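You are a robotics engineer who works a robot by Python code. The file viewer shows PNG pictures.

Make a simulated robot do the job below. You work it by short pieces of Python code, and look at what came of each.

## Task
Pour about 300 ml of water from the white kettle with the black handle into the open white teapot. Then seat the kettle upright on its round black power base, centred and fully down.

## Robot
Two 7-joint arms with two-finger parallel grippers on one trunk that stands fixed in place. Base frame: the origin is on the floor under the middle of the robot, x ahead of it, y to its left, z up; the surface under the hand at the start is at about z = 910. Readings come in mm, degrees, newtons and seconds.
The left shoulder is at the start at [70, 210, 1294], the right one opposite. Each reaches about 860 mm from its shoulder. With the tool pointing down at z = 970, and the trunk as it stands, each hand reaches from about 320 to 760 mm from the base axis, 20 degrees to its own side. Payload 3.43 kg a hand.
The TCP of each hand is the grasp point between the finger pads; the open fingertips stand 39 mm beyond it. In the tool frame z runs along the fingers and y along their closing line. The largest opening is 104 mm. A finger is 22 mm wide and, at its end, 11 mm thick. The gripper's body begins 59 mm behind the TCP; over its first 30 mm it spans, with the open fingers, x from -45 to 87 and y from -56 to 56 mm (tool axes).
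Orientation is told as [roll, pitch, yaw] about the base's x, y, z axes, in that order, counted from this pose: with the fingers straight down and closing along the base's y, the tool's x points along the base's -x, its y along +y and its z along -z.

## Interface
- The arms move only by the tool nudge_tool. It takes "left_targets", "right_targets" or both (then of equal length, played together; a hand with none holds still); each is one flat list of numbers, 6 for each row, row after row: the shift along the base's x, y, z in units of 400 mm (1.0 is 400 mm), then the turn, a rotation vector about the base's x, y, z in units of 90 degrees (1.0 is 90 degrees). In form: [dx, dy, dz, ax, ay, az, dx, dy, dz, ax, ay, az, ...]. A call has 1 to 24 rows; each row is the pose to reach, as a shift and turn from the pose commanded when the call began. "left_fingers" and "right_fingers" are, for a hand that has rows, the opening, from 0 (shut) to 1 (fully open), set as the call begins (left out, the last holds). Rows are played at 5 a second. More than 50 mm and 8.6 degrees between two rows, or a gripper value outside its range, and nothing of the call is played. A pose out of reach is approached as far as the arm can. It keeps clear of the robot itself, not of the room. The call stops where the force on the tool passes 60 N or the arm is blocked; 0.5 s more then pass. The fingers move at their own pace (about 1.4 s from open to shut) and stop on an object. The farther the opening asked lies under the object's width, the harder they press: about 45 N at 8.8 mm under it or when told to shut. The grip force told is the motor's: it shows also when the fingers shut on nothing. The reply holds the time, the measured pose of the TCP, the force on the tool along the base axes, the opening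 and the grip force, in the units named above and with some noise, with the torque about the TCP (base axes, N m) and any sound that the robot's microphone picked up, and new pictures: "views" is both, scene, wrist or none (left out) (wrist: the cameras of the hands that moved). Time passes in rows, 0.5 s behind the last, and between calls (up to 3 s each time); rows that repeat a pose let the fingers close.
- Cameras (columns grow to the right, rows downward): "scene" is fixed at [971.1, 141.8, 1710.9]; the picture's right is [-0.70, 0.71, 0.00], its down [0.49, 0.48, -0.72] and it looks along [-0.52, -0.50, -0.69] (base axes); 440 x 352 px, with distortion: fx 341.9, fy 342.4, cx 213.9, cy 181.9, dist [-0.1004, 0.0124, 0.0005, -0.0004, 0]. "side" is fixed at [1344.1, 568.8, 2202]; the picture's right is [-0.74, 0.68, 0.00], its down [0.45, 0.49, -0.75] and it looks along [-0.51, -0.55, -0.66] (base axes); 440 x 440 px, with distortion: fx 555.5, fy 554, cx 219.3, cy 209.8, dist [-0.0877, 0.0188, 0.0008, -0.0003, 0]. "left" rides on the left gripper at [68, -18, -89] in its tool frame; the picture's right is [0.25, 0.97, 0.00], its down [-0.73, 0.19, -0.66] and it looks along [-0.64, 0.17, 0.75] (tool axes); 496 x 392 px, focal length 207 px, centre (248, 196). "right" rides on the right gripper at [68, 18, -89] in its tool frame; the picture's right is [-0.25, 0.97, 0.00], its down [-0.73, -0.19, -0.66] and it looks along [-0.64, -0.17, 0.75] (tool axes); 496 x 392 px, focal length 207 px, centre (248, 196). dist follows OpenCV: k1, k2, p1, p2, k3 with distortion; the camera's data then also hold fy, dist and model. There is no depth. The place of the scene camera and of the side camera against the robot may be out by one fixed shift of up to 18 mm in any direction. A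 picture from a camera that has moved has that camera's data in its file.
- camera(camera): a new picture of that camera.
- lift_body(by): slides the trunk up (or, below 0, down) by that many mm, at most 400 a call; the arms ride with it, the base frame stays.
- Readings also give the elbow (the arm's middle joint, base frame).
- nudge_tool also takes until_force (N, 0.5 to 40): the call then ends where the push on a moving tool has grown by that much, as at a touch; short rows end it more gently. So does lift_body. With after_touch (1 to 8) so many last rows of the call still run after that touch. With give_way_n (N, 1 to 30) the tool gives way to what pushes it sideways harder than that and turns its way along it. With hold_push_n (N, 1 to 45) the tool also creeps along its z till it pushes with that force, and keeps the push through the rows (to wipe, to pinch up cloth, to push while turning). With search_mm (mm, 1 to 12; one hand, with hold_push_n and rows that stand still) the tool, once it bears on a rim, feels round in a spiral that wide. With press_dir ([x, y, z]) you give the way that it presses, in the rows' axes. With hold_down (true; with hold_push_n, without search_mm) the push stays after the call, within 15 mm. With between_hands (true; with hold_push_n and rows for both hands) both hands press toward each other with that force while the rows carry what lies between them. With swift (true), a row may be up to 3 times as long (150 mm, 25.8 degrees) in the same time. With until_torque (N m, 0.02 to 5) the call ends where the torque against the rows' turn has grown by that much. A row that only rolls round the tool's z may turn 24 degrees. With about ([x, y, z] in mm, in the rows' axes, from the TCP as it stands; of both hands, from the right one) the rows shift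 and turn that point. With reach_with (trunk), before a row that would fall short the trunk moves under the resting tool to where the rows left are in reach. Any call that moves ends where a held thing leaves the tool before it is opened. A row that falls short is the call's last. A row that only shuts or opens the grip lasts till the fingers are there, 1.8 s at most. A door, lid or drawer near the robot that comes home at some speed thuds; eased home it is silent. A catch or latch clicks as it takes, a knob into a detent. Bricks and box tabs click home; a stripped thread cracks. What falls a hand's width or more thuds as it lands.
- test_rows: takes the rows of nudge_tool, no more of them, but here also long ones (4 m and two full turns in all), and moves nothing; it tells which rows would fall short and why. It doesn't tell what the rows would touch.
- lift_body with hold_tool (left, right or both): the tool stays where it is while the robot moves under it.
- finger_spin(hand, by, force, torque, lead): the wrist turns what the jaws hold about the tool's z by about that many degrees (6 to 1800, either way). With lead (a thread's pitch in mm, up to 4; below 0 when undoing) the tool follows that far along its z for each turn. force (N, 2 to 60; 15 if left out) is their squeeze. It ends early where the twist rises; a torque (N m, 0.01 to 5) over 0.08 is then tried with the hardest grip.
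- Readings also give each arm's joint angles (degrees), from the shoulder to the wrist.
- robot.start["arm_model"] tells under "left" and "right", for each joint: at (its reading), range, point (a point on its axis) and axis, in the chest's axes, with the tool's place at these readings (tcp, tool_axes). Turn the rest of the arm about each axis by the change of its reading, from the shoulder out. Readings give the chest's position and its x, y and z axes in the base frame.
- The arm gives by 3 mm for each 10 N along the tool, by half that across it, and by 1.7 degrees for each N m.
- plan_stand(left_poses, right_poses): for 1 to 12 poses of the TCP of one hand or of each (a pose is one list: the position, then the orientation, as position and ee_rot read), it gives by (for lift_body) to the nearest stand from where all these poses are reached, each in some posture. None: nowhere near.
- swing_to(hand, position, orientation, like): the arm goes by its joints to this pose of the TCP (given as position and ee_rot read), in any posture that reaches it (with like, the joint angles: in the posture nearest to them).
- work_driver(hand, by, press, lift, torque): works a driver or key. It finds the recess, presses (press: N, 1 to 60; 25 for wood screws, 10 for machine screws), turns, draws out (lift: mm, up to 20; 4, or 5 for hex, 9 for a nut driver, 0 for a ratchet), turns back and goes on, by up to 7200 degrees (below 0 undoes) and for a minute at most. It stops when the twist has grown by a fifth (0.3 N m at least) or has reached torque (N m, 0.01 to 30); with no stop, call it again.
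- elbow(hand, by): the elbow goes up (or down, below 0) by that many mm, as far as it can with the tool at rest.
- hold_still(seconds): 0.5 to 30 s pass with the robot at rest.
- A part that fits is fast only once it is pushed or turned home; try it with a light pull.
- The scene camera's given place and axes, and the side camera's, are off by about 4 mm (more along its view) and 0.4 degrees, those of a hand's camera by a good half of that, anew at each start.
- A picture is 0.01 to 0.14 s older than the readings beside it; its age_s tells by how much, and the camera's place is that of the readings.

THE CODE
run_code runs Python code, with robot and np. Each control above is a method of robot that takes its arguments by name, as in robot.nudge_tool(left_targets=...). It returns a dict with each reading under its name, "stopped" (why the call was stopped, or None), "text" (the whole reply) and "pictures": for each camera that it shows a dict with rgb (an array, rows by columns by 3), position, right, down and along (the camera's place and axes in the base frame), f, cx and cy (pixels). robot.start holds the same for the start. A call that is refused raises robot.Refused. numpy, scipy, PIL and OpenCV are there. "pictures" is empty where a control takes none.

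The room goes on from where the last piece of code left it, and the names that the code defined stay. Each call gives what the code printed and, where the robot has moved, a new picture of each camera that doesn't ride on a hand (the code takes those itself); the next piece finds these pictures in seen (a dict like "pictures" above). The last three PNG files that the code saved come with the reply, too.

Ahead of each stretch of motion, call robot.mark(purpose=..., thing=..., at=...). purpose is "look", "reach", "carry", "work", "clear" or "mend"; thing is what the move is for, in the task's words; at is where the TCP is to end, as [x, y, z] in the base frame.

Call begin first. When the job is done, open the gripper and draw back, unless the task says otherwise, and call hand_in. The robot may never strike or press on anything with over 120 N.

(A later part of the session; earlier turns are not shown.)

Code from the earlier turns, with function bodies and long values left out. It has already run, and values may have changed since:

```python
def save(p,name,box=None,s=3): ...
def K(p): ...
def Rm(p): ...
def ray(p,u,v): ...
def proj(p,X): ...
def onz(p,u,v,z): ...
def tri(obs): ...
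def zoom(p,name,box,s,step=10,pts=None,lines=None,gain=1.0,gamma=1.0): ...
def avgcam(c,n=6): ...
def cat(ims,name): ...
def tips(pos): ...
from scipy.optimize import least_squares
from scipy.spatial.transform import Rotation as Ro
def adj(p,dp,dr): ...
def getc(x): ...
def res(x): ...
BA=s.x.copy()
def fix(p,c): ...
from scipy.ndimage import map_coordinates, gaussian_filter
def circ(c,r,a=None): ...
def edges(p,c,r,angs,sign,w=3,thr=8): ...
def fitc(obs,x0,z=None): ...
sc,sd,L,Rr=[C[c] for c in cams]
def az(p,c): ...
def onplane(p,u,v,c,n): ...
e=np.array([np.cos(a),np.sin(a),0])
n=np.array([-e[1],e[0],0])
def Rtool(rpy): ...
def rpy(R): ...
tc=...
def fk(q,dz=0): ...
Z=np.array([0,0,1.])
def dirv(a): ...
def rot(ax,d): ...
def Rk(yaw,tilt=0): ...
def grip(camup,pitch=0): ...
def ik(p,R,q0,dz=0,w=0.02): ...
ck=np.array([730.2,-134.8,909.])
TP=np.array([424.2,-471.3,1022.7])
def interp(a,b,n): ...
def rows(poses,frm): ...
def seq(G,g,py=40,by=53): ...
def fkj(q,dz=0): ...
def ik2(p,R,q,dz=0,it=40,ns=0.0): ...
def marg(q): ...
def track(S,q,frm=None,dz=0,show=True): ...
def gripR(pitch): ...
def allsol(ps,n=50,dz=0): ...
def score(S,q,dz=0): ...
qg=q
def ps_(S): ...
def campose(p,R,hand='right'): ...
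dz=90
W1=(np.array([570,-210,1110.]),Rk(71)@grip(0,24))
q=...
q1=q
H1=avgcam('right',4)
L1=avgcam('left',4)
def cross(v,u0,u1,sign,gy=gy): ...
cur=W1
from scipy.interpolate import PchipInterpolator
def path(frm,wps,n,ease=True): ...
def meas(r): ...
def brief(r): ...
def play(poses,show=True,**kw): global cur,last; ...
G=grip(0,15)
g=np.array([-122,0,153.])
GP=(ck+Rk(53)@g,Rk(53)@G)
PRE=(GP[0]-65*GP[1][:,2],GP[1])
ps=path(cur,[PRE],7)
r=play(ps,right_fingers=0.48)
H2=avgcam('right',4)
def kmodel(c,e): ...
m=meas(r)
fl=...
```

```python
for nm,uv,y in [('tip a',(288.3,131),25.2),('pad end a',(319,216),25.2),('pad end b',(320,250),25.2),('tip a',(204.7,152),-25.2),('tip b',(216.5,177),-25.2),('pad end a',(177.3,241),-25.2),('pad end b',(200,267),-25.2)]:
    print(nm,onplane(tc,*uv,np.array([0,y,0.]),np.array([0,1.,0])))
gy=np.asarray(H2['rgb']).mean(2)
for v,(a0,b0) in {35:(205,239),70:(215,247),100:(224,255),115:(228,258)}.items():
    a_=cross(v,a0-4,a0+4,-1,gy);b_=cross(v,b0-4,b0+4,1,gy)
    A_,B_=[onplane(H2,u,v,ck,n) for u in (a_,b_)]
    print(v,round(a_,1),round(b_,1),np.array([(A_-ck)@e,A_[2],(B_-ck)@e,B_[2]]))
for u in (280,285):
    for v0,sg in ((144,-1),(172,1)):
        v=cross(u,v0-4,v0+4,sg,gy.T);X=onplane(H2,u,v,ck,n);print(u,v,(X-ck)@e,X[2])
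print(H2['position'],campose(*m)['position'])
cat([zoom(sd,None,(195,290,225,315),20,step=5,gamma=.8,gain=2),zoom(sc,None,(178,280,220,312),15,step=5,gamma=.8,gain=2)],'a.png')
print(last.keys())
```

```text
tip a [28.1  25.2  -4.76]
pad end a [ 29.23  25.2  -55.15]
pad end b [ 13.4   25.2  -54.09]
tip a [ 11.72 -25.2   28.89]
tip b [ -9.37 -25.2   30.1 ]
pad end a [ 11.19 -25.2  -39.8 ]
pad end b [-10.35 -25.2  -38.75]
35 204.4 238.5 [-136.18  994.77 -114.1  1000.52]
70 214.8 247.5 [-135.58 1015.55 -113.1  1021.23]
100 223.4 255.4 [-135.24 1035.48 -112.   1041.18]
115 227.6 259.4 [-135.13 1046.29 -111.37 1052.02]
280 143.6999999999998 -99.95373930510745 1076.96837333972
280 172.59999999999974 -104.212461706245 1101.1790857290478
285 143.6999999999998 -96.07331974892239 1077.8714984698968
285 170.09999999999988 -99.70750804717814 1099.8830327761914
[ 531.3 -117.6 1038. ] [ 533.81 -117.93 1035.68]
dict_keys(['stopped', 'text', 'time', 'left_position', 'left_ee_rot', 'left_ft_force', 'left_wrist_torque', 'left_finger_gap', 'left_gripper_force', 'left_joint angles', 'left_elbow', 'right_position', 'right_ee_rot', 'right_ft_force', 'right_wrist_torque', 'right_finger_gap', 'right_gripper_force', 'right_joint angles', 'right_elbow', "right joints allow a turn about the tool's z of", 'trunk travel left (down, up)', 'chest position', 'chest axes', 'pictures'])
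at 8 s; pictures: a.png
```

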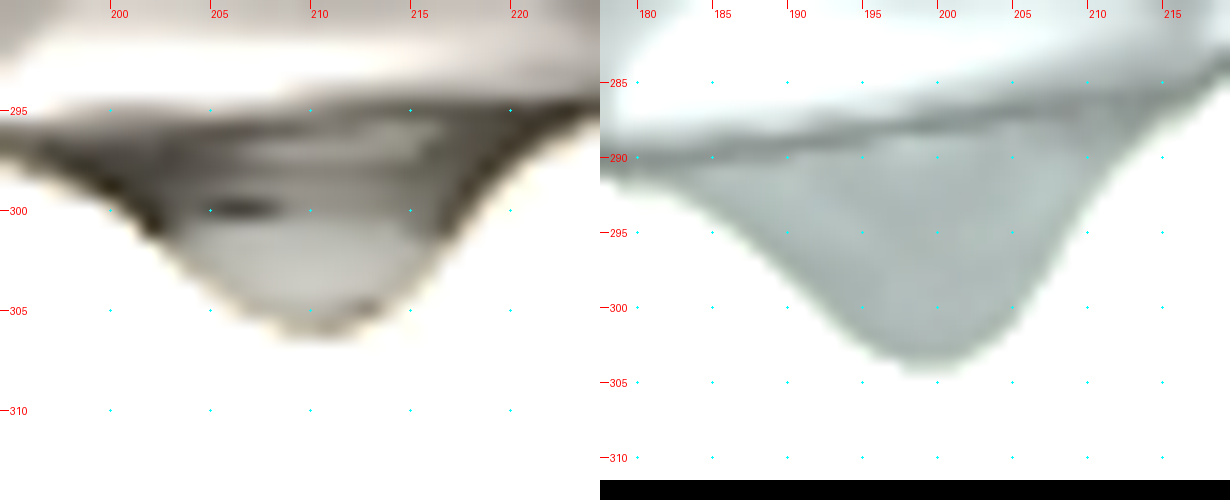

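```python
print(robot.camera(camera='right')['text'])
g=np.array([-123.3,-5*np.cos(np.radians(15)),153-5*np.sin(np.radians(15))])
GP=(ck+Rk(53)@g,Rk(53)@G)
r=play(path(cur,[GP],6),until_force=8)
print(GP[0]);print(r['text'])
H3=avgcam('right',4)
zoom(H3,'a.png',(130,0,496,300),3,step=20,lines=kmodel(ck,e),gamma=.6)
o,d=ray(sd,210,300.5)
for z in (940,960,980,1000):X=o+d*(z-o[2])/d[2];print(z,np.hypot(*(X-ck)[:2]))
print(onz(sc,300,192,0),onz(sc,250,192,0))
```

```text
taken
t 11.9 stop None p [658.3, -236.0, 1059.5] [-0.9, -74.9, -35.8] F [-0.5, -0.1, -0.1] T [0.0, 0.0, -0.01] gap 50.4 0.0 q [69.8, 26.9, -113.7, 86.6, 21.4, -95.4, 103.9] chest 1383.5 []
[ 659.85 -236.18 1060.71]
time: 11.9
left_position: [441.9, -64.1, 1436.1]
left_ee_rot: [0.1, 0.1, 0.0]
left_ft_force: [-0.3, 0.1, -1.2]
left_wrist_torque: [0.03, 0.0, 0.05]
left_finger_gap: 104.1
left_gripper_force: 0.1
left_joint angles: [159.4, -10.8, -137.1, 85.2, -20.6, 71.3, -156.0]
left_elbow: [209.2, 122.6, 1699.0]
right_position: [658.3, -236.0, 1059.5]
right_ee_rot: [-0.9, -74.9, -35.8]
right_ft_force: [-0.5, -0.1, -0.1]
right_wrist_torque: [0.0, 0.0, -0.01]
right_finger_gap: 50.4
right_gripper_force: 0.0
right_joint angles: [69.8, 26.9, -113.7, 86.6, 21.4, -95.4, 103.9]
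right_elbow: [374.3, -346.4, 1259.2]
right joints allow a turn about the tool's z of: [120.0, -360.0]
trunk travel left (down, up): [-879.0, 61.0]
chest position: [5.8, -0.7, 1383.5]
chest axes: [[1.0, 0.0, -0.0039], [0.0, 1.0, 0.0012], [0.0039, -0.0012, 1.0]]
940 81.8821995198091
960 65.7654276460107
980 49.6612732450087
1000 33.5878900611528
[-663.36 -590.88    0.  ] [-414.05 -845.44    0.  ]
at 12 s; pictures: scene, side, a.png
```

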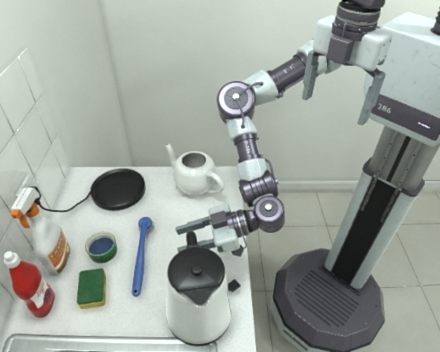

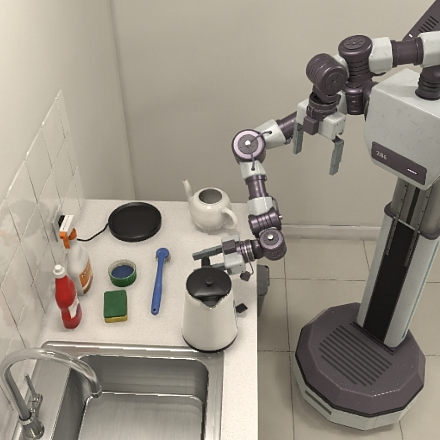

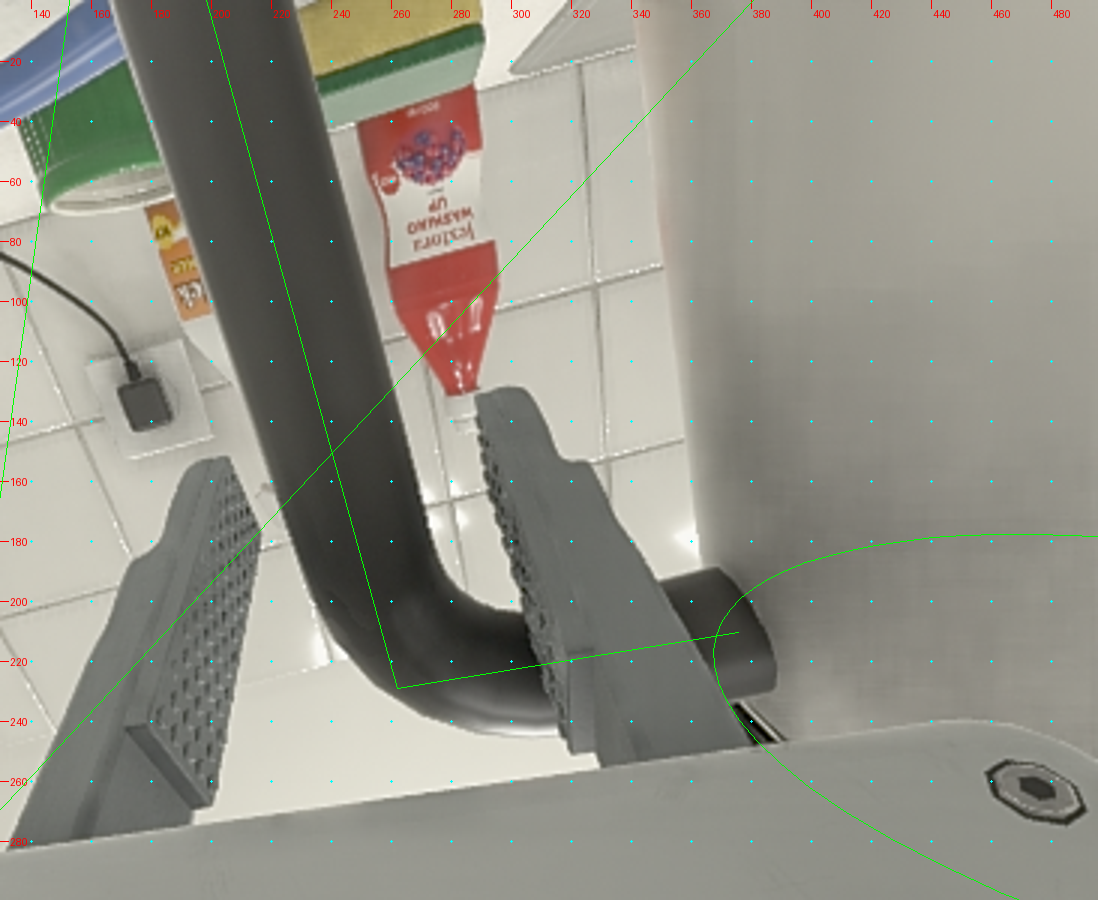

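```python
r=play([cur]*4,right_fingers=0.0)
H4=avgcam('right',4)
zoom(H4,'a.png',(130,0,496,300),3,step=20,gamma=.6)
```

```text
t 13.5 stop None p [659.4, -235.7, 1059.0] [-4.3, -74.9, -32.8] F [1.0, 0.8, -0.2] T [-0.59, 0.37, 0.0] gap 27.7 44.7 q [69.5, 26.7, -113.3, 86.3, 21.0, -95.8, 103.3] chest 1383.9 []
at 14 s; pictures: scene, side, a.png
```

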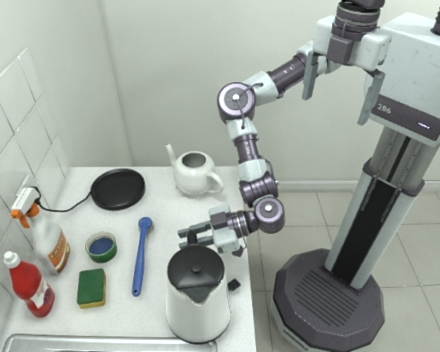

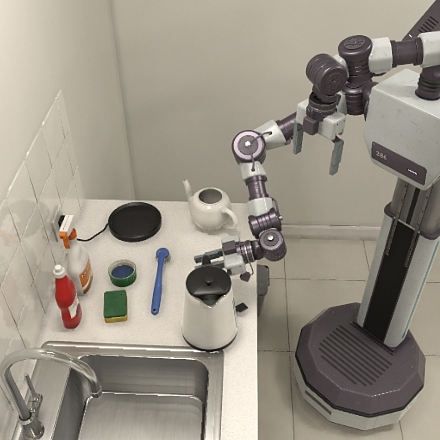

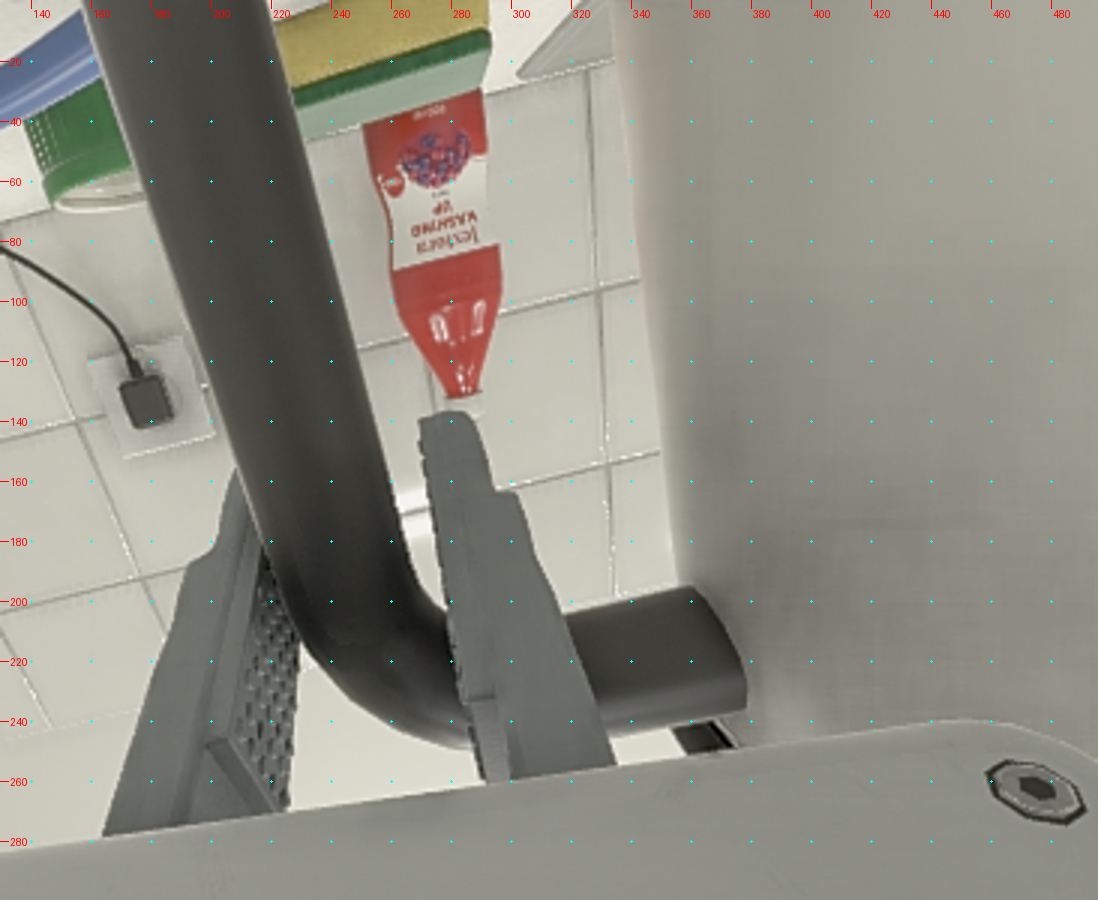

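```python
robot.mark(purpose='carry',thing='white kettle with the black handle',at=[510,-650,1190])
m4=meas(last)
up=(GP[0]+45*Z,rot(n,-3.5)@GP[1])
r=play(path(cur,[(GP[0]+12*Z,rot(n,-2.5)@GP[1]),up],10)+[up]*8)
H5=avgcam('right',4)
zoom(H5,'a.png',(130,0,496,300),3,step=20,gamma=.6)
s5=fix(avgcam('scene',3),'scene');L5=avgcam('left',3)
cat([zoom(s5,None,(150,190,280,352),5,gamma=.7,lines=kmodel(ck+45*Z,e)),zoom(L5,None,(110,80,250,245),5,gamma=.7,lines=kmodel(ck+45*Z,e))],'b.png')
```

```text
t 17.7 stop None p [659.0, -235.5, 1105.9] [12.0, -74.6, -48.5] F [0.1, 0.1, -13.7] T [-1.24, 0.8, 0.0] gap 28.1 44.8 q [73.7, 29.8, -112.0, 93.8, 22.1, -98.4, 103.0] chest 1385.0 []
at 18 s; pictures: scene, side, a.png, b.png
```

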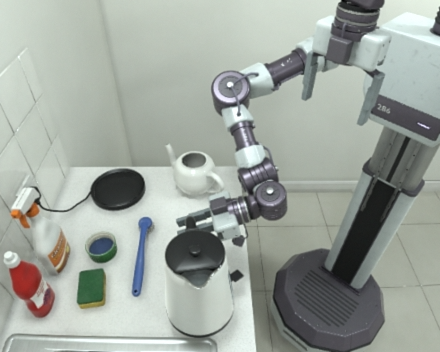

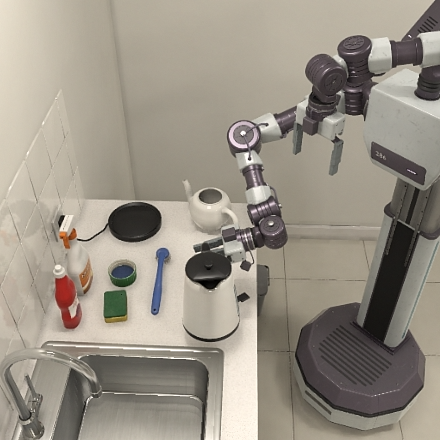

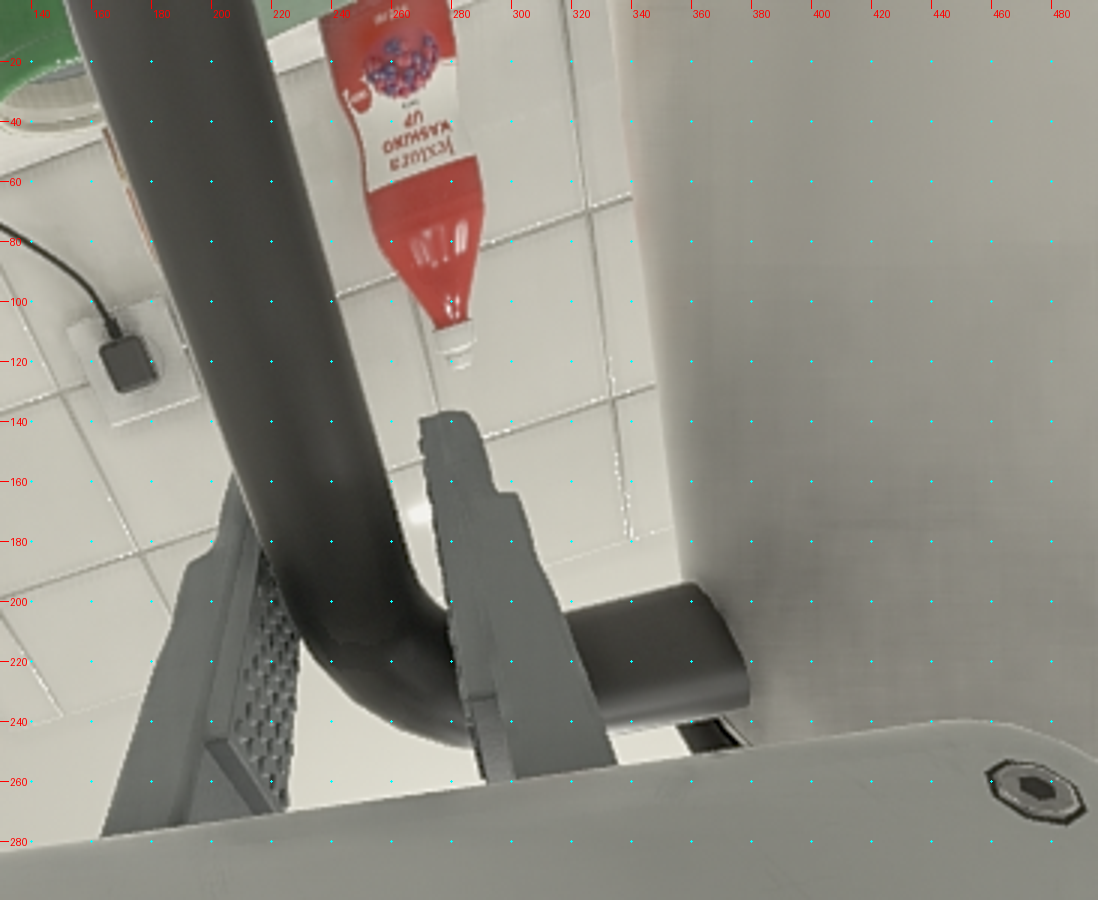

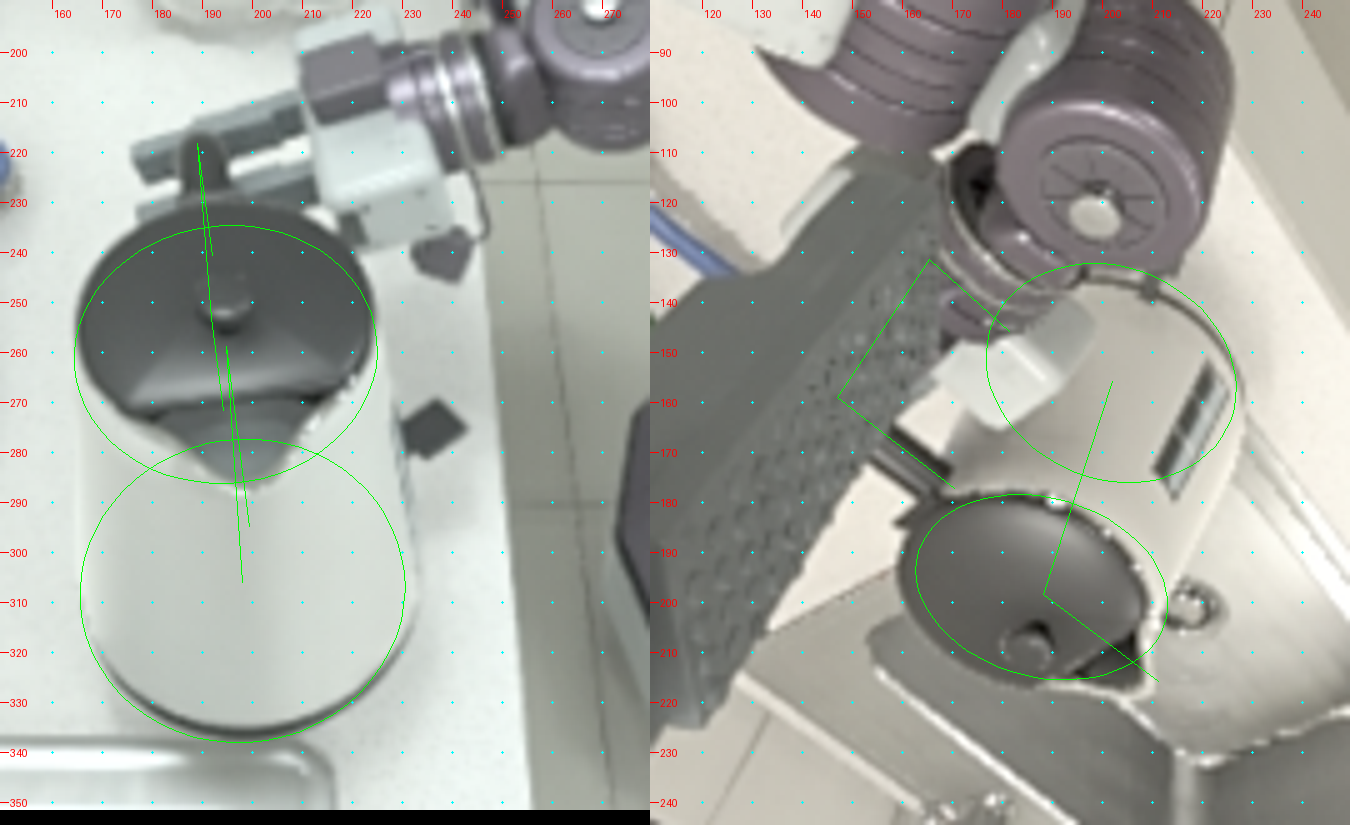

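```python
d5=fix(avgcam('side',3),'side')
m5=meas(last)
def edges3(p,o,R,c,r,angs,sign,w=2.5,thr=10):
    gI=np.asarray(p['rgb']).astype(float).mean(2);out=[]
    W=lambda X:o+X@R.T
    for a in angs:
        u=proj(p,W(circ(c,r,np.array([a-1,a,a+1.]))));t=u[2]-u[0];t/=np.linalg.norm(t);nn=np.array([t[1],-t[0]])
        if nn@(proj(p,W(circ(c,r+2,np.array([a]))))[0]-u[1])<0:nn=-nn
        ss=np.arange(-w,w+.01,.05);pp=u[1]+ss[:,None]*nn
        d=np.gradient(map_coordinates(gI,[pp[:,1],pp[:,0]],order=3),.05)*sign;i=d.argmax()
        if d[i]>thr and 0<i<len(ss)-1:out.append((p,circ(c,r,np.array([a]))[0],pp[i],nn))
    return out
def fitpose(E,PTS,o,R,prior=(5,3)):
    cm=np.array([-60,0,120.])
    def po(x):
        R2=Ro.from_rotvec(np.radians(x[3:])).as_matrix()@R;return o+R@cm-R2@cm+x[:3],R2
    def f(x):
        o2,R2=po(x);r=[(proj(p,o2+R2@X)[0]-u)@nn/.5 for p,X,u,nn in E]
        for p,X,u in PTS:r+=list((proj(p,o2+R2@X)[0]-u)/.5)
        return np.r_[r,x[:3]/prior[0],x[3:]/prior[1]]
    s=least_squares(f,np.zeros(6),loss='soft_l1');return po(s.x),s.x,s.fun.std()*.5
K0=(ck,Rk(53))
toK=lambda X:K0[1].T@(np.array(X)-K0[0])
KP={'knob':toK([735.51,-126.75,1135.46]),'spout':toK([776.6,-74.14,1107.64]),'l1':toK([605.18,-130.98,929.73]),'l2':toK([607.75,-107.84,930.34])}
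print(KP)
LID=(toK([729.3,-135.26,1109.56]),58.74);FOOT=(toK([730.8,-134.5,912]),78.0)
def rel(a,b): return (a[1].T@(b[0]-a[0]),a[1].T@b[1])
def comp(a,b): return (a[0]+a[1]@b[0],a[1]@b[1])
def inv(a): return (-a[1].T@a[0],a[1].T)
HK=rel(m4,K0);K5=comp(m5,HK)
Lc=adj(L5,BA[15:18],BA[18:21])
for it in range(3):
    E=[]
    for p in (s5,d5):
        E+=edges3(p,*K5,*LID,np.r_[70:110:7.,230:290:7],1)+edges3(p,*K5,*FOOT,np.r_[-55:50:7.],1)
    E+=edges3(Lc,*K5,*LID,np.r_[205:280:7.],1)+edges3(Lc,*K5,*FOOT,np.r_[60:110:7.],1)
    K5,x,sg=fitpose(E,[(s5,KP['l1'],(236.8,269.2)),(s5,KP['l2'],(243.2,275.3)),(Lc,KP['knob'],(184.7,219.8)),(Lc,KP['spout'],(208.3,227.7)),(s5,KP['spout'],(198,288))],*K5)
    print(x,sg,len(E))
def ypr(R): return Ro.from_matrix(R).as_euler('ZYX',degrees=True)
print(K5[0],ypr(K5[1]))
HK=rel(m5,K5);print('cmd-meas',cur[0]-m5[0],np.degrees(Ro.from_matrix(cur[1]@m5[1].T).as_rotvec()))
def klines(Kp):
    W=lambda X:Kp[0]+np.array(X)@Kp[1].T
    return [W(circ(*LID)),W(circ(*FOOT)),W([[0,0,0],[0,0,200],KP['spout']]),W([KP['l1'],KP['l2']])]
cat([zoom(s5,None,(150,190,280,352),5,gamma=.7,lines=klines(K5)),zoom(Lc,None,(110,80,250,245),5,gamma=.7,lines=klines(K5))],'b.png')
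# retained volume against tilt
xs,ys,zs=np.meshgrid(np.arange(-80,80,2.)+1,np.arange(-80,80,2.)+1,np.arange(10,200,2.)+1,indexing='ij')
ins=np.hypot(xs,ys)<77-(77-58)*(zs-10)/190
VX=np.c_[xs[ins],ys[ins],zs[ins]]
def Vret(th,lx=74):
    h=VX@Rk(0,th)[2];return (h<np.array([lx,0,199])@Rk(0,th)[2]).sum()*8e-3
print([(t,round(Vret(t)),round(Vret(t,58))) for t in range(45,100,5)])
```

```text
{'knob': array([  9.62,   0.6 , 226.46]), 'spout': array([ 76.37,  -0.55, 198.64]), 'l1': array([-72.19, 102.14,  20.73]), 'l2': array([-52.16, 114.02,  21.34])}
[-3.55 -1.99  0.   -0.32  1.47 -0.47] 1.5334781292282011 70
[-0.26  0.08  0.3   0.04  0.08 -0.06] 1.381156004716262 79
[ 0.01  0.02  0.04 -0.    0.   -0.  ] 1.3799979721414386 79
[ 729.81 -128.68  964.51] [52.43 -3.12  1.09]
cmd-meas [ 0.85 -0.68 -0.19] [ 0.22 -0.26 -0.09]
[(45, 1794, 2007), (50, 1575, 1841), (55, 1301, 1623), (60, 1022, 1358), (65, 766, 1097), (70, 535, 849), (75, 338, 624), (80, 176, 420), (85, 57, 242), (90, 1, 97), (95, 0, 5)]
at 18 s; pictures: b.png
```

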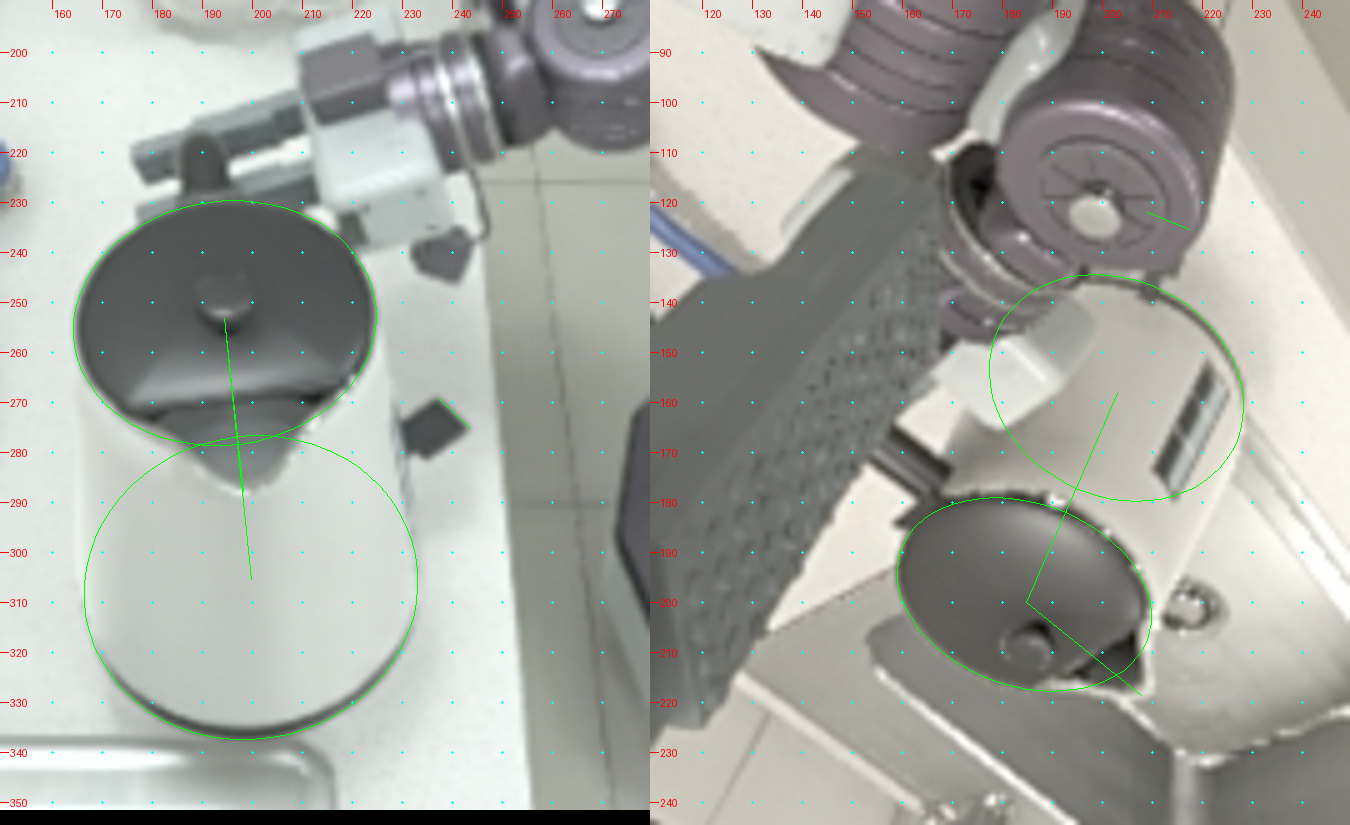

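```python
from scipy.spatial import cKDTree
lip=np.array([76,0,199.])
def hand(Kp): return comp(Kp,inv(HK))
def lipK(L_,R): return (np.array(L_)-R@lip,R)
aa=np.arange(0,360,5.)
KS=np.vstack([circ([0,0,z],80-(80-61)*z/200,aa) for z in np.arange(0,204,4.)]+[circ([0,0,z],r_,aa) for z in (0,205) for r_ in (10,25,40,55)]+[np.array([[63+14*t,0,170+29*t] for t in np.linspace(0,1,8)]),np.array([[-135,0,z] for z in range(25,190,5)]),np.array(list(KP.values()))])
GS=np.array([[x,y,z] for x in (-45,0,45,95) for y in (-65,0,65) for z in (-59,-90,-120)]+[[x,y,z] for x in (-55,55) for y in (-55,55) for z in (-150,-200,-250)],float)
TS=np.vstack([circ([*TP[:2],z],r_,aa) for z,r_ in [(1024,41),(1018,47),(1010,54),(1000,60),(985,66),(965,68),(945,64),(925,55)]]+[circ([430.4-2*t,-595.5+35*t,1029-50*t],8+4*t,aa[::6]) for t in np.linspace(0,1,8)]+[circ([421,-471+d,z],8,aa[::6]) for d,z in [(60,1005),(80,1007),(100,995),(112,970)]])
tree=cKDTree(TS)
def clear(h):
    Kp=comp(h,HK);X=Kp[0]+KS@Kp[1].T
    return round(tree.query(X)[0].min()),round(tree.query(h[0]+GS@h[1].T)[0].min()),round(X[:,2].min())
def pourK(th,py):
    h=np.interp(th,[0,20,40,55,62,68,75,82,95],[200,155,105,65,48,37,28,24,22]);b=np.interp(th,[0,40,55,62,95],[50,30,18,15,14])
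    return lipK(TP+h*Z-b*dirv(py),Rk(py,th))
for py in (112,118,124):
    wp=[hand((np.array([680,-330,1000.]),Rk(80))),hand((np.array([560,-540,1025.]),Rk(py-12,8))),hand(pourK(35,py))]
    ps=path(cur,wp,16)
    pp=[hand(pourK(t,py)) for t in (45,55,62,68,75,82,90)]
    print(py,[clear(h) for h in ps[::2]],[clear(h) for h in pp])
    print(robot.test_rows(right_targets=rows(ps+pp,cur))['text'])
    track(wp+pp,np.array(last['right_joint angles']),cur,90)
```

```text
112 [(248, 180, 961), (227, 143, 969), (180, 100, 983), (106, 83, 1000), (49, 87, 1011), (19, 86, 1013), (3, 101, 989), (1, 122, 976)] [(4, 126, 971), (2, 123, 970), (1, 122, 974), (2, 124, 981), (6, 129, 995), (14, 138, 1015), (27, 150, 1041)]
every row is in reach
    [ 665. -449. 1148.] [  84.   65. -121.   95.   23.  -38.   94.] err 0 m 19 elb [ 243. -523. 1348.] wr [ 474. -418. 1197.]
    [ 583. -636. 1189.] [  77.   83. -108.   69.   19.   22.   86.] err 0 m 27 elb [ 140. -561. 1357.] wr [ 392. -665. 1237.]
    [ 513. -675. 1211.] [  68.   89. -103.   63.   29.   38.   64.] err 0 m 39 elb [ 103. -566. 1363.] wr [ 324. -723. 1252.]
    [ 505. -655. 1217.] [ 63.  94. -98.  73.  28.  31.  51.] err 0 m 44 elb [  79. -568. 1375.] wr [ 313. -697. 1253.]
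    [ 494. -628. 1219.] [ 58.  97. -96.  83.  31.  23.  39.] err 0 m 49 elb [  62. -568. 1386.] wr [ 301. -665. 1249.]
    [ 487. -610. 1220.] [ 53.  98. -94.  89.  35.  18.  31.] err 0 m 49 elb [  55. -567. 1394.] wr [ 292. -644. 1245.]
    [ 481. -594. 1222.] [ 50. 100. -93.  94.  38.  14.  24.] err 0 m 46 elb [  51. -567. 1400.] wr [ 285. -626. 1243.]
    [ 473. -575. 1227.] [ 46. 101. -92.  99.  42.  10.  15.] err 0 m 42 elb [  46. -566. 1407.] wr [ 276. -605. 1242.]
    [ 464. -554. 1234.] [ 44. 102. -92. 105.  45.   7.   5.] err 0 m 39 elb [  42. -565. 1414.] wr [ 267. -583. 1243.]
    [ 454. -529. 1241.] [ 41. 103. -92. 111.  50.   3.  -7.] err 0 m 33 elb [  40. -564. 1420.] wr [ 257. -557. 1244.]
118 [(248, 180, 961), (227, 144, 969), (182, 101, 983), (106, 83, 1000), (52, 89, 1011), (20, 89, 1014), (13, 105, 990), (10, 124, 976)] [(12, 127, 971), (10, 124, 970), (8, 122, 974), (10, 124, 981), (14, 129, 995), (21, 137, 1015), (30, 149, 1041)]
every row is in reach
    [ 665. -449. 1148.] [  84.   65. -121.   95.   23.  -38.   94.] err 0 m 19 elb [ 243. -523. 1348.] wr [ 474. -418. 1197.]
    [ 593. -633. 1189.] [  75.   79. -108.   60.   21.   32.   89.] err 0 m 27 elb [ 162. -555. 1349.] wr [ 406. -682. 1237.]
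    [ 534. -664. 1211.] [  67.   83. -102.   53.   33.   47.   68.] err 0 m 40 elb [ 136. -561. 1348.] wr [ 351. -732. 1252.]
    [ 524. -645. 1217.] [ 65.  89. -99.  66.  28.  39.  52.] err 0 m 45 elb [ 105. -566. 1363.] wr [ 338. -707. 1253.]
    [ 510. -620. 1219.] [ 60.  93. -96.  77.  30.  31.  40.] err 0 m 49 elb [  81. -568. 1375.] wr [ 322. -677. 1249.]
    [ 501. -602. 1220.] [ 56.  95. -94.  84.  33.  26.  32.] err 0 m 51 elb [  70. -568. 1382.] wr [ 311. -656. 1245.]
    [ 493. -588. 1222.] [ 52.  97. -93.  88.  36.  22.  25.] err 0 m 48 elb [  63. -567. 1389.] wr [ 302. -640. 1243.]
    [ 483. -569. 1227.] [ 49.  99. -92.  94.  40.  18.  16.] err 0 m 44 elb [  55. -567. 1397.] wr [ 291. -619. 1242.]
    [ 473. -550. 1234.] [ 45. 101. -91. 100.  43.  15.   7.] err 0 m 41 elb [  49. -566. 1406.] wr [ 280. -598. 1243.]
    [ 460. -526. 1241.] [ 42. 102. -91. 107.  47.  11.  -4.] err 0 m 37 elb [  43. -565. 1415.] wr [ 267. -574. 1244.]
124 [(248, 180, 961), (226, 144, 969), (182, 101, 983), (106, 83, 1000), (55, 90, 1011), (20, 94, 1014), (22, 111, 990), (21, 127, 976)] [(23, 130, 971), (20, 126, 970), (18, 124, 974), (19, 125, 981), (22, 129, 995), (28, 137, 1015), (30, 148, 1041)]
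every row is in reach
    [ 665. -449. 1148.] [  84.   65. -121.   95.   23.  -38.   94.] err 0 m 19 elb [ 243. -523. 1348.] wr [ 474. -418. 1197.]
    [ 603. -629. 1189.] [  72.   75. -105.   49.   25.   43.   92.] err 0 m 27 elb [ 188. -546. 1336.] wr [ 421. -697. 1237.]
    [ 554. -652. 1211.] [ 63.  76. -97.  40.  38.  57.  74.] err 0 m 38 elb [ 175. -549. 1326.] wr [ 379. -739. 1252.]
    [ 541. -634. 1217.] [  71.   84. -105.   57.   33.   47.   56.] err 0 m 40 elb [ 136. -561. 1352.] wr [ 363. -715. 1253.]
    [ 525. -610. 1219.] [  67.   89. -101.   71.   30.   39.   40.] err 0 m 42 elb [ 103. -566. 1364.] wr [ 344. -687. 1249.]
    [ 514. -594. 1220.] [ 62.  92. -97.  78.  32.  34.  32.] err 0 m 46 elb [  87. -567. 1371.] wr [ 330. -667. 1245.]
    [ 505. -580. 1222.] [ 57.  94. -95.  83.  34.  30.  25.] err 0 m 50 elb [  77. -568. 1377.] wr [ 320. -652. 1243.]
    [ 493. -563. 1227.] [ 53.  96. -93.  89.  38.  26.  17.] err 0 m 46 elb [  66. -568. 1386.] wr [ 307. -633. 1242.]
    [ 481. -544. 1234.] [ 49.  99. -92.  95.  41.  23.   9.] err 0 m 43 elb [  56. -567. 1396.] wr [ 294. -613. 1243.]
    [ 466. -522. 1241.] [ 46. 101. -92. 102.  45.  19.  -2.] err 0 m 39 elb [  47. -566. 1407.] wr [ 278. -590. 1244.]
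at 18 s; pictures: scene, side
```

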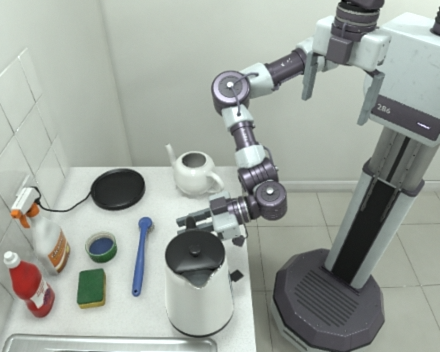

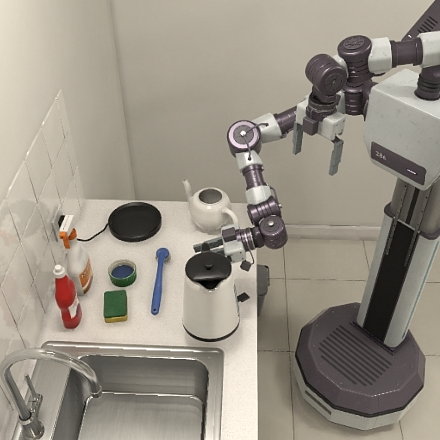

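```python
py=127
wp=[hand((np.array([690,-330,1005.]),Rk(80))),hand((np.array([578,-545,1025.]),Rk(py-14,12))),hand(pourK(40,py))]
ps=path(cur,wp,24)
pp=[hand(pourK(t,py)) for t in (55,68,85)]
print([clear(h)[0] for h in ps],[clear(h) for h in pp])
tt=robot.test_rows(right_targets=rows(ps[1::2]+pp,cur))['text'];print(tt)
if 'every row' in tt:
    robot.mark(purpose='carry',thing='white kettle with the black handle',at=[float(x) for x in ps[-1][0]])
    r=play(ps)
    r=robot.hold_still(seconds=3);last=r;brief(r)
    m6=meas(r);K6=comp(m6,HK);print('lip',K6[0]+K6[1]@lip,ypr(K6[1]),cur[0]-m6[0])
    s6=fix(avgcam('scene',3),'scene');d6=fix(avgcam('side',3),'side');H6=avgcam('right',2)
    ln=klines(K6)+[circ(TP,38.4)]
    cat([zoom(s6,None,(90,70,240,220),5,gamma=.8,lines=ln),zoom(d6,None,(105,105,255,255),5,gamma=.8,lines=ln)],'a.png')
    zoom(H6,'b.png',(130,0,496,300),3,step=20,gamma=.6)
```

```text
[250, 248, 244, 235, 225, 213, 200, 181, 153, 126, 103, 77, 67, 58, 43, 36, 33, 35, 39, 34, 32, 30, 29, 29] [(25, 128, 970), (24, 126, 981), (29, 141, 1025)]
every row is in reach
t 24.6 stop None p [559.8, -640.1, 1214.4] [-73.5, -48.1, 106.1] F [0.7, -0.6, -13.4] T [-0.34, -0.5, 0.0] gap 26.7 44.5 q [65.4, 73.4, -105.0, 35.7, 50.9, 56.4, 79.7] chest 1381.8 []
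t 27.6 stop None p [558.6, -639.2, 1213.8] [-73.4, -48.1, 106.0] F [0.2, 0.1, -13.6] T [-0.3, -0.47, 0.0] gap 26.7 45.4 q [65.6, 73.5, -105.5, 36.0, 51.1, 56.2, 79.7] chest 1381.9 []
lip [ 443.46 -496.87 1127.24] [126.98  39.82  -0.19] [-1.44  1.76  1.01]
at 28 s; pictures: scene, side, a.png, b.png
```

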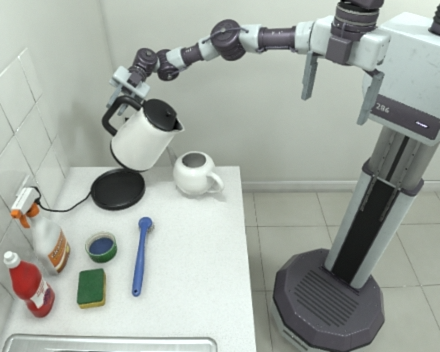

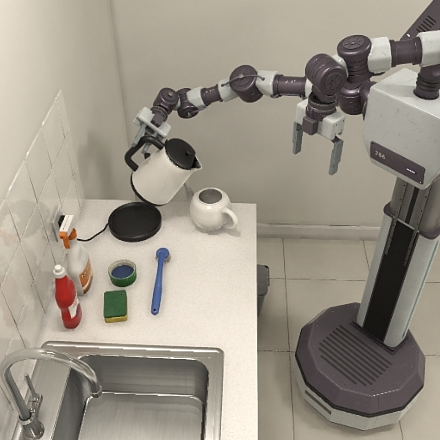

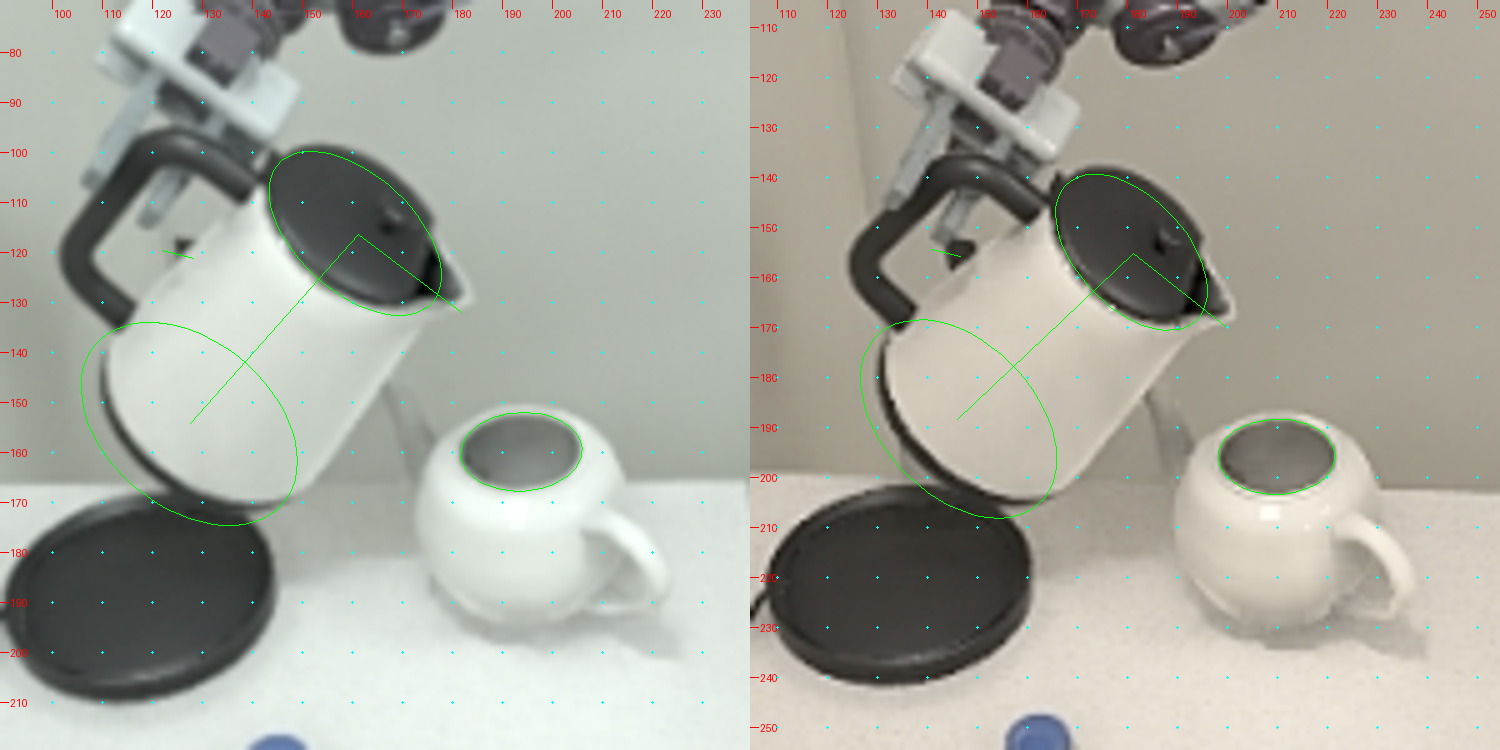

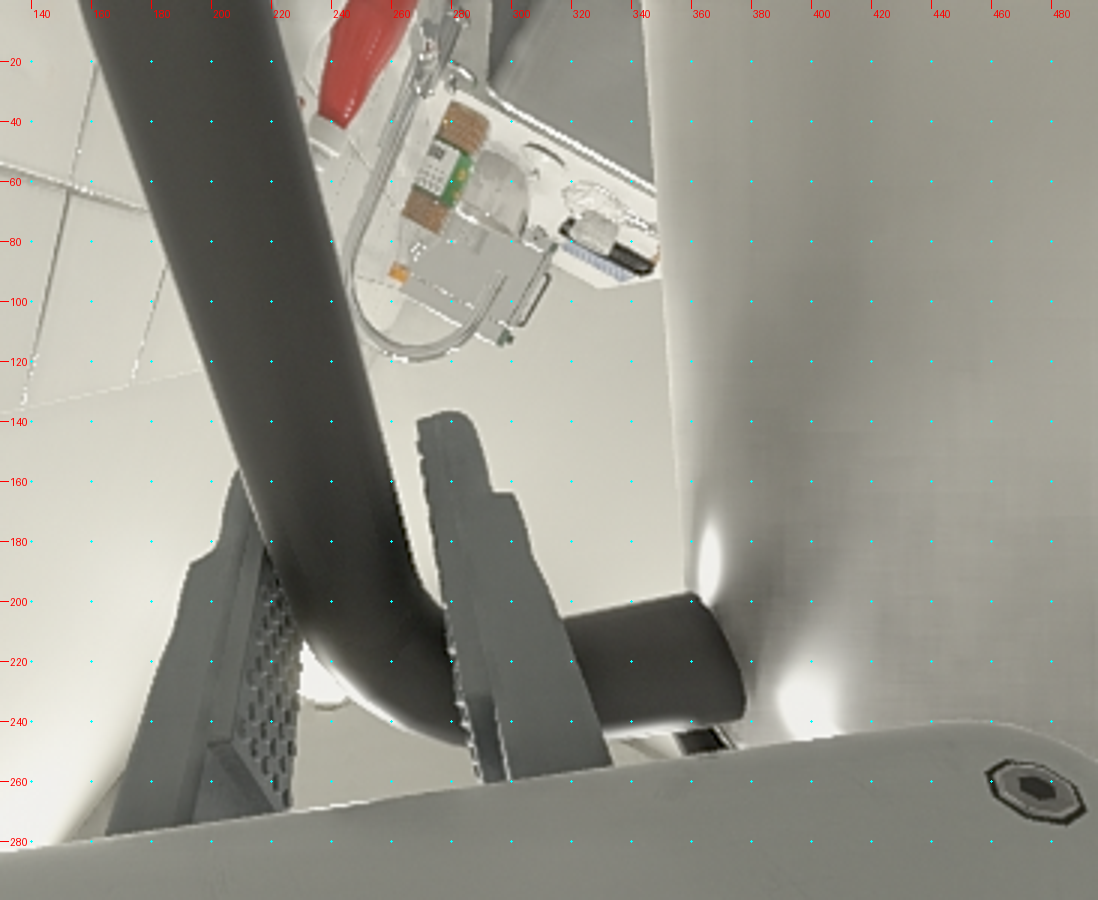

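```python
def rays(p,uv):
    uv=np.array(uv,float);d=np.c_[(uv[:,0]-p['cx'])/p['f'],(uv[:,1]-p['cy'])/p['f'],np.ones(len(uv))]@Rm(p)
    return np.array(p['position']),d/np.linalg.norm(d,axis=1)[:,None]
def linepts(p,a,b,n_,sign,w=4):
    gI=gaussian_filter(np.asarray(p['rgb']).astype(float).mean(2),.7);a=np.array(a,float);b=np.array(b,float)
    t=(b-a)/np.linalg.norm(b-a);nn=np.array([t[1],-t[0]]);out=[]
    for s_ in np.linspace(0,1,n_):
        ss=np.arange(-w,w,.05);pp=a+(b-a)*s_+ss[:,None]*nn
        d=np.gradient(map_coordinates(gI,[pp[:,1],pp[:,0]],order=3));d=d*sign if sign else np.abs(d)
        out.append(pp[d.argmax()])
    return np.array(out)
def feat(p,bo,bi,body,a1,a2,j):
    return dict(p=p,bar=np.r_[linepts(p,*bo,10,-1),linepts(p,*bi,10,1)],body=linepts(p,*body,12,0,2),arm=np.r_[linepts(p,*a1,4,0,3),linepts(p,*a2,4,0,2.5)],j=linepts(p,*j,2,1,3))
F3=feat(H3,((170,5),(223,170)),((230,5),(270,170)),((341.5,5),(362,180)),((352,192.5),(366,189.5)),((374,232),(384,230)),((388,221),(388,224)))
F5=feat(H5,((155,5),(209,160)),((214.5,5),(261,170)),((335.5,5),(355,180)),((325,202),(355,195)),((336,242),(370,236)),((379,225),(379,229)))
F6=feat(H6,((158,5),(210,160)),((219.5,5),(262,170)),((344.7,5),(358,180)),((325,204),(355,198)),((336,244),(370,239.5)),((378,228),(378,232)))
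def hres(F,Kp,sh):
    r=[]
    def loc(k):
        o,d=rays(F['p'],F[k]);return Kp[1].T@(o-Kp[0]),d@Kp[1]
    def dl(o,d,a,u):
        c=np.cross(d,u);return np.abs((c/np.linalg.norm(c,axis=1)[:,None])@(o-a))
    o,d=loc('bar');r+=list(dl(o,d,np.array([sh[0],sh[1],130]),np.array([sh[2],0,1]))-sh[3])
    o,d=loc('arm');r+=list(dl(o,d,np.array([-80,sh[1],sh[4]]),np.array([1,0,0]))-sh[5])
    o,d=loc('body');t=np.arange(30,260,1.);X=o+d[:,None,:]*t[None,:,None]
    r+=list((np.hypot(X[...,0],X[...,1])-(sh[6]+sh[7]*(X[...,2]-140))).min(1))
    o,d=loc('j');X=o+d*((sh[1]-8-o[1])/d[:,1])[:,None];r+=list(X[:,0]-sh[8])
    return np.array(r)
s=least_squares(lambda sh:np.r_[hres(F3,K0,sh)/.2,sh[1]/.5],[-123,0,.02,11.3,179,11.3,66,-.1,-62],loss='soft_l1');SH=s.x;print(SH,s.fun.std()*.2)
def fit2(F,o,R,camsE,PTS=(),its=3):
    for it in range(its):
        E=[]
        for p,cc,ang in camsE:E+=edges3(p,o,R,*cc,ang,1,w=2.5 if it==0 else 1.5)
        cm=np.array([-120,0,150.])
        def po(x):
            R2=Ro.from_rotvec(np.radians(x[3:6])).as_matrix()@R;return o+R@cm-R2@cm+x[:3],R2
        def f(x):
            o2,R2=po(x);r=[(proj(p,o2+x[6:]+R2@X)[0]-u)@nn/.7 for p,X,u,nn in E]
            for p,X,u in PTS:r+=list((proj(p,o2+x[6:]+R2@X)[0]-u)/.5)
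            return np.r_[r,hres(F,(o2,R2),SH)/.25,x[:3]/10,x[3:6]/10,x[6:]/2]
        s=least_squares(f,np.zeros(9),loss='soft_l1');o,R=po(s.x)
    return (o,R),s.x[6:],hres(F,(o,R),SH).std(),np.median(np.abs(s.fun[:len(E)]))*.7 if E else 0
for F,Kp in ((F5,K5),(F6,K6)):
    k,off,a_,b_=fit2(F,*Kp,[]);print('hand only',k[0],ypr(k[1]),'lip',k[0]+k[1]@lip,a_)
CE=[(p,LID,np.r_[120:165:8.,200:310:8]) for p in (s6,d6)]+[(p,FOOT,np.r_[200:275:7.]) for p in (s6,d6)]
k,off,a_,b_=fit2(F6,*k,CE,[(s6,KP['spout'],(183.7,129.5)),(d6,KP['spout'],(201.3,167.8))]);print('all',k[0],ypr(k[1]),'lip',k[0]+k[1]@lip,off,a_,b_)
K6=k;off6=off
ln=klines((k[0]+off,k[1]))+[circ(TP,38.4)]
cat([zoom(s6,None,(90,70,240,220),5,gamma=.8,lines=ln),zoom(d6,None,(105,105,255,255),5,gamma=.8,lines=ln)],'a.png')
print('tcp in kettle',inv(rel(m6,K6))[0],inv(HK)[0])
```

```text
[-121.98    0.1     0.03   11.1   178.6    11.53   64.46   -0.09  -49.02] 0.3288487949867129
hand only [ 728.01 -127.39  964.78] [52.9  -3.56  2.04] lip [ 771.96  -81.   1167.99] 0.5397143368724628
hand only [ 541.74 -648.59 1024.12] [129.78  37.86   4.97] lip [ 438.74 -497.93 1133.98] 0.6255681817053428
all [ 539.85 -649.51 1025.02] [130.13  37.94   6.13] lip [ 439.05 -496.99 1134.35] [-1.37 -0.48 -1.62] 0.6614731855464163 0.2626152020739162
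tcp in kettle [-119.37   -5.25  147.71] [-119.95   -6.2   148.29]
at 28 s; pictures: a.png
```

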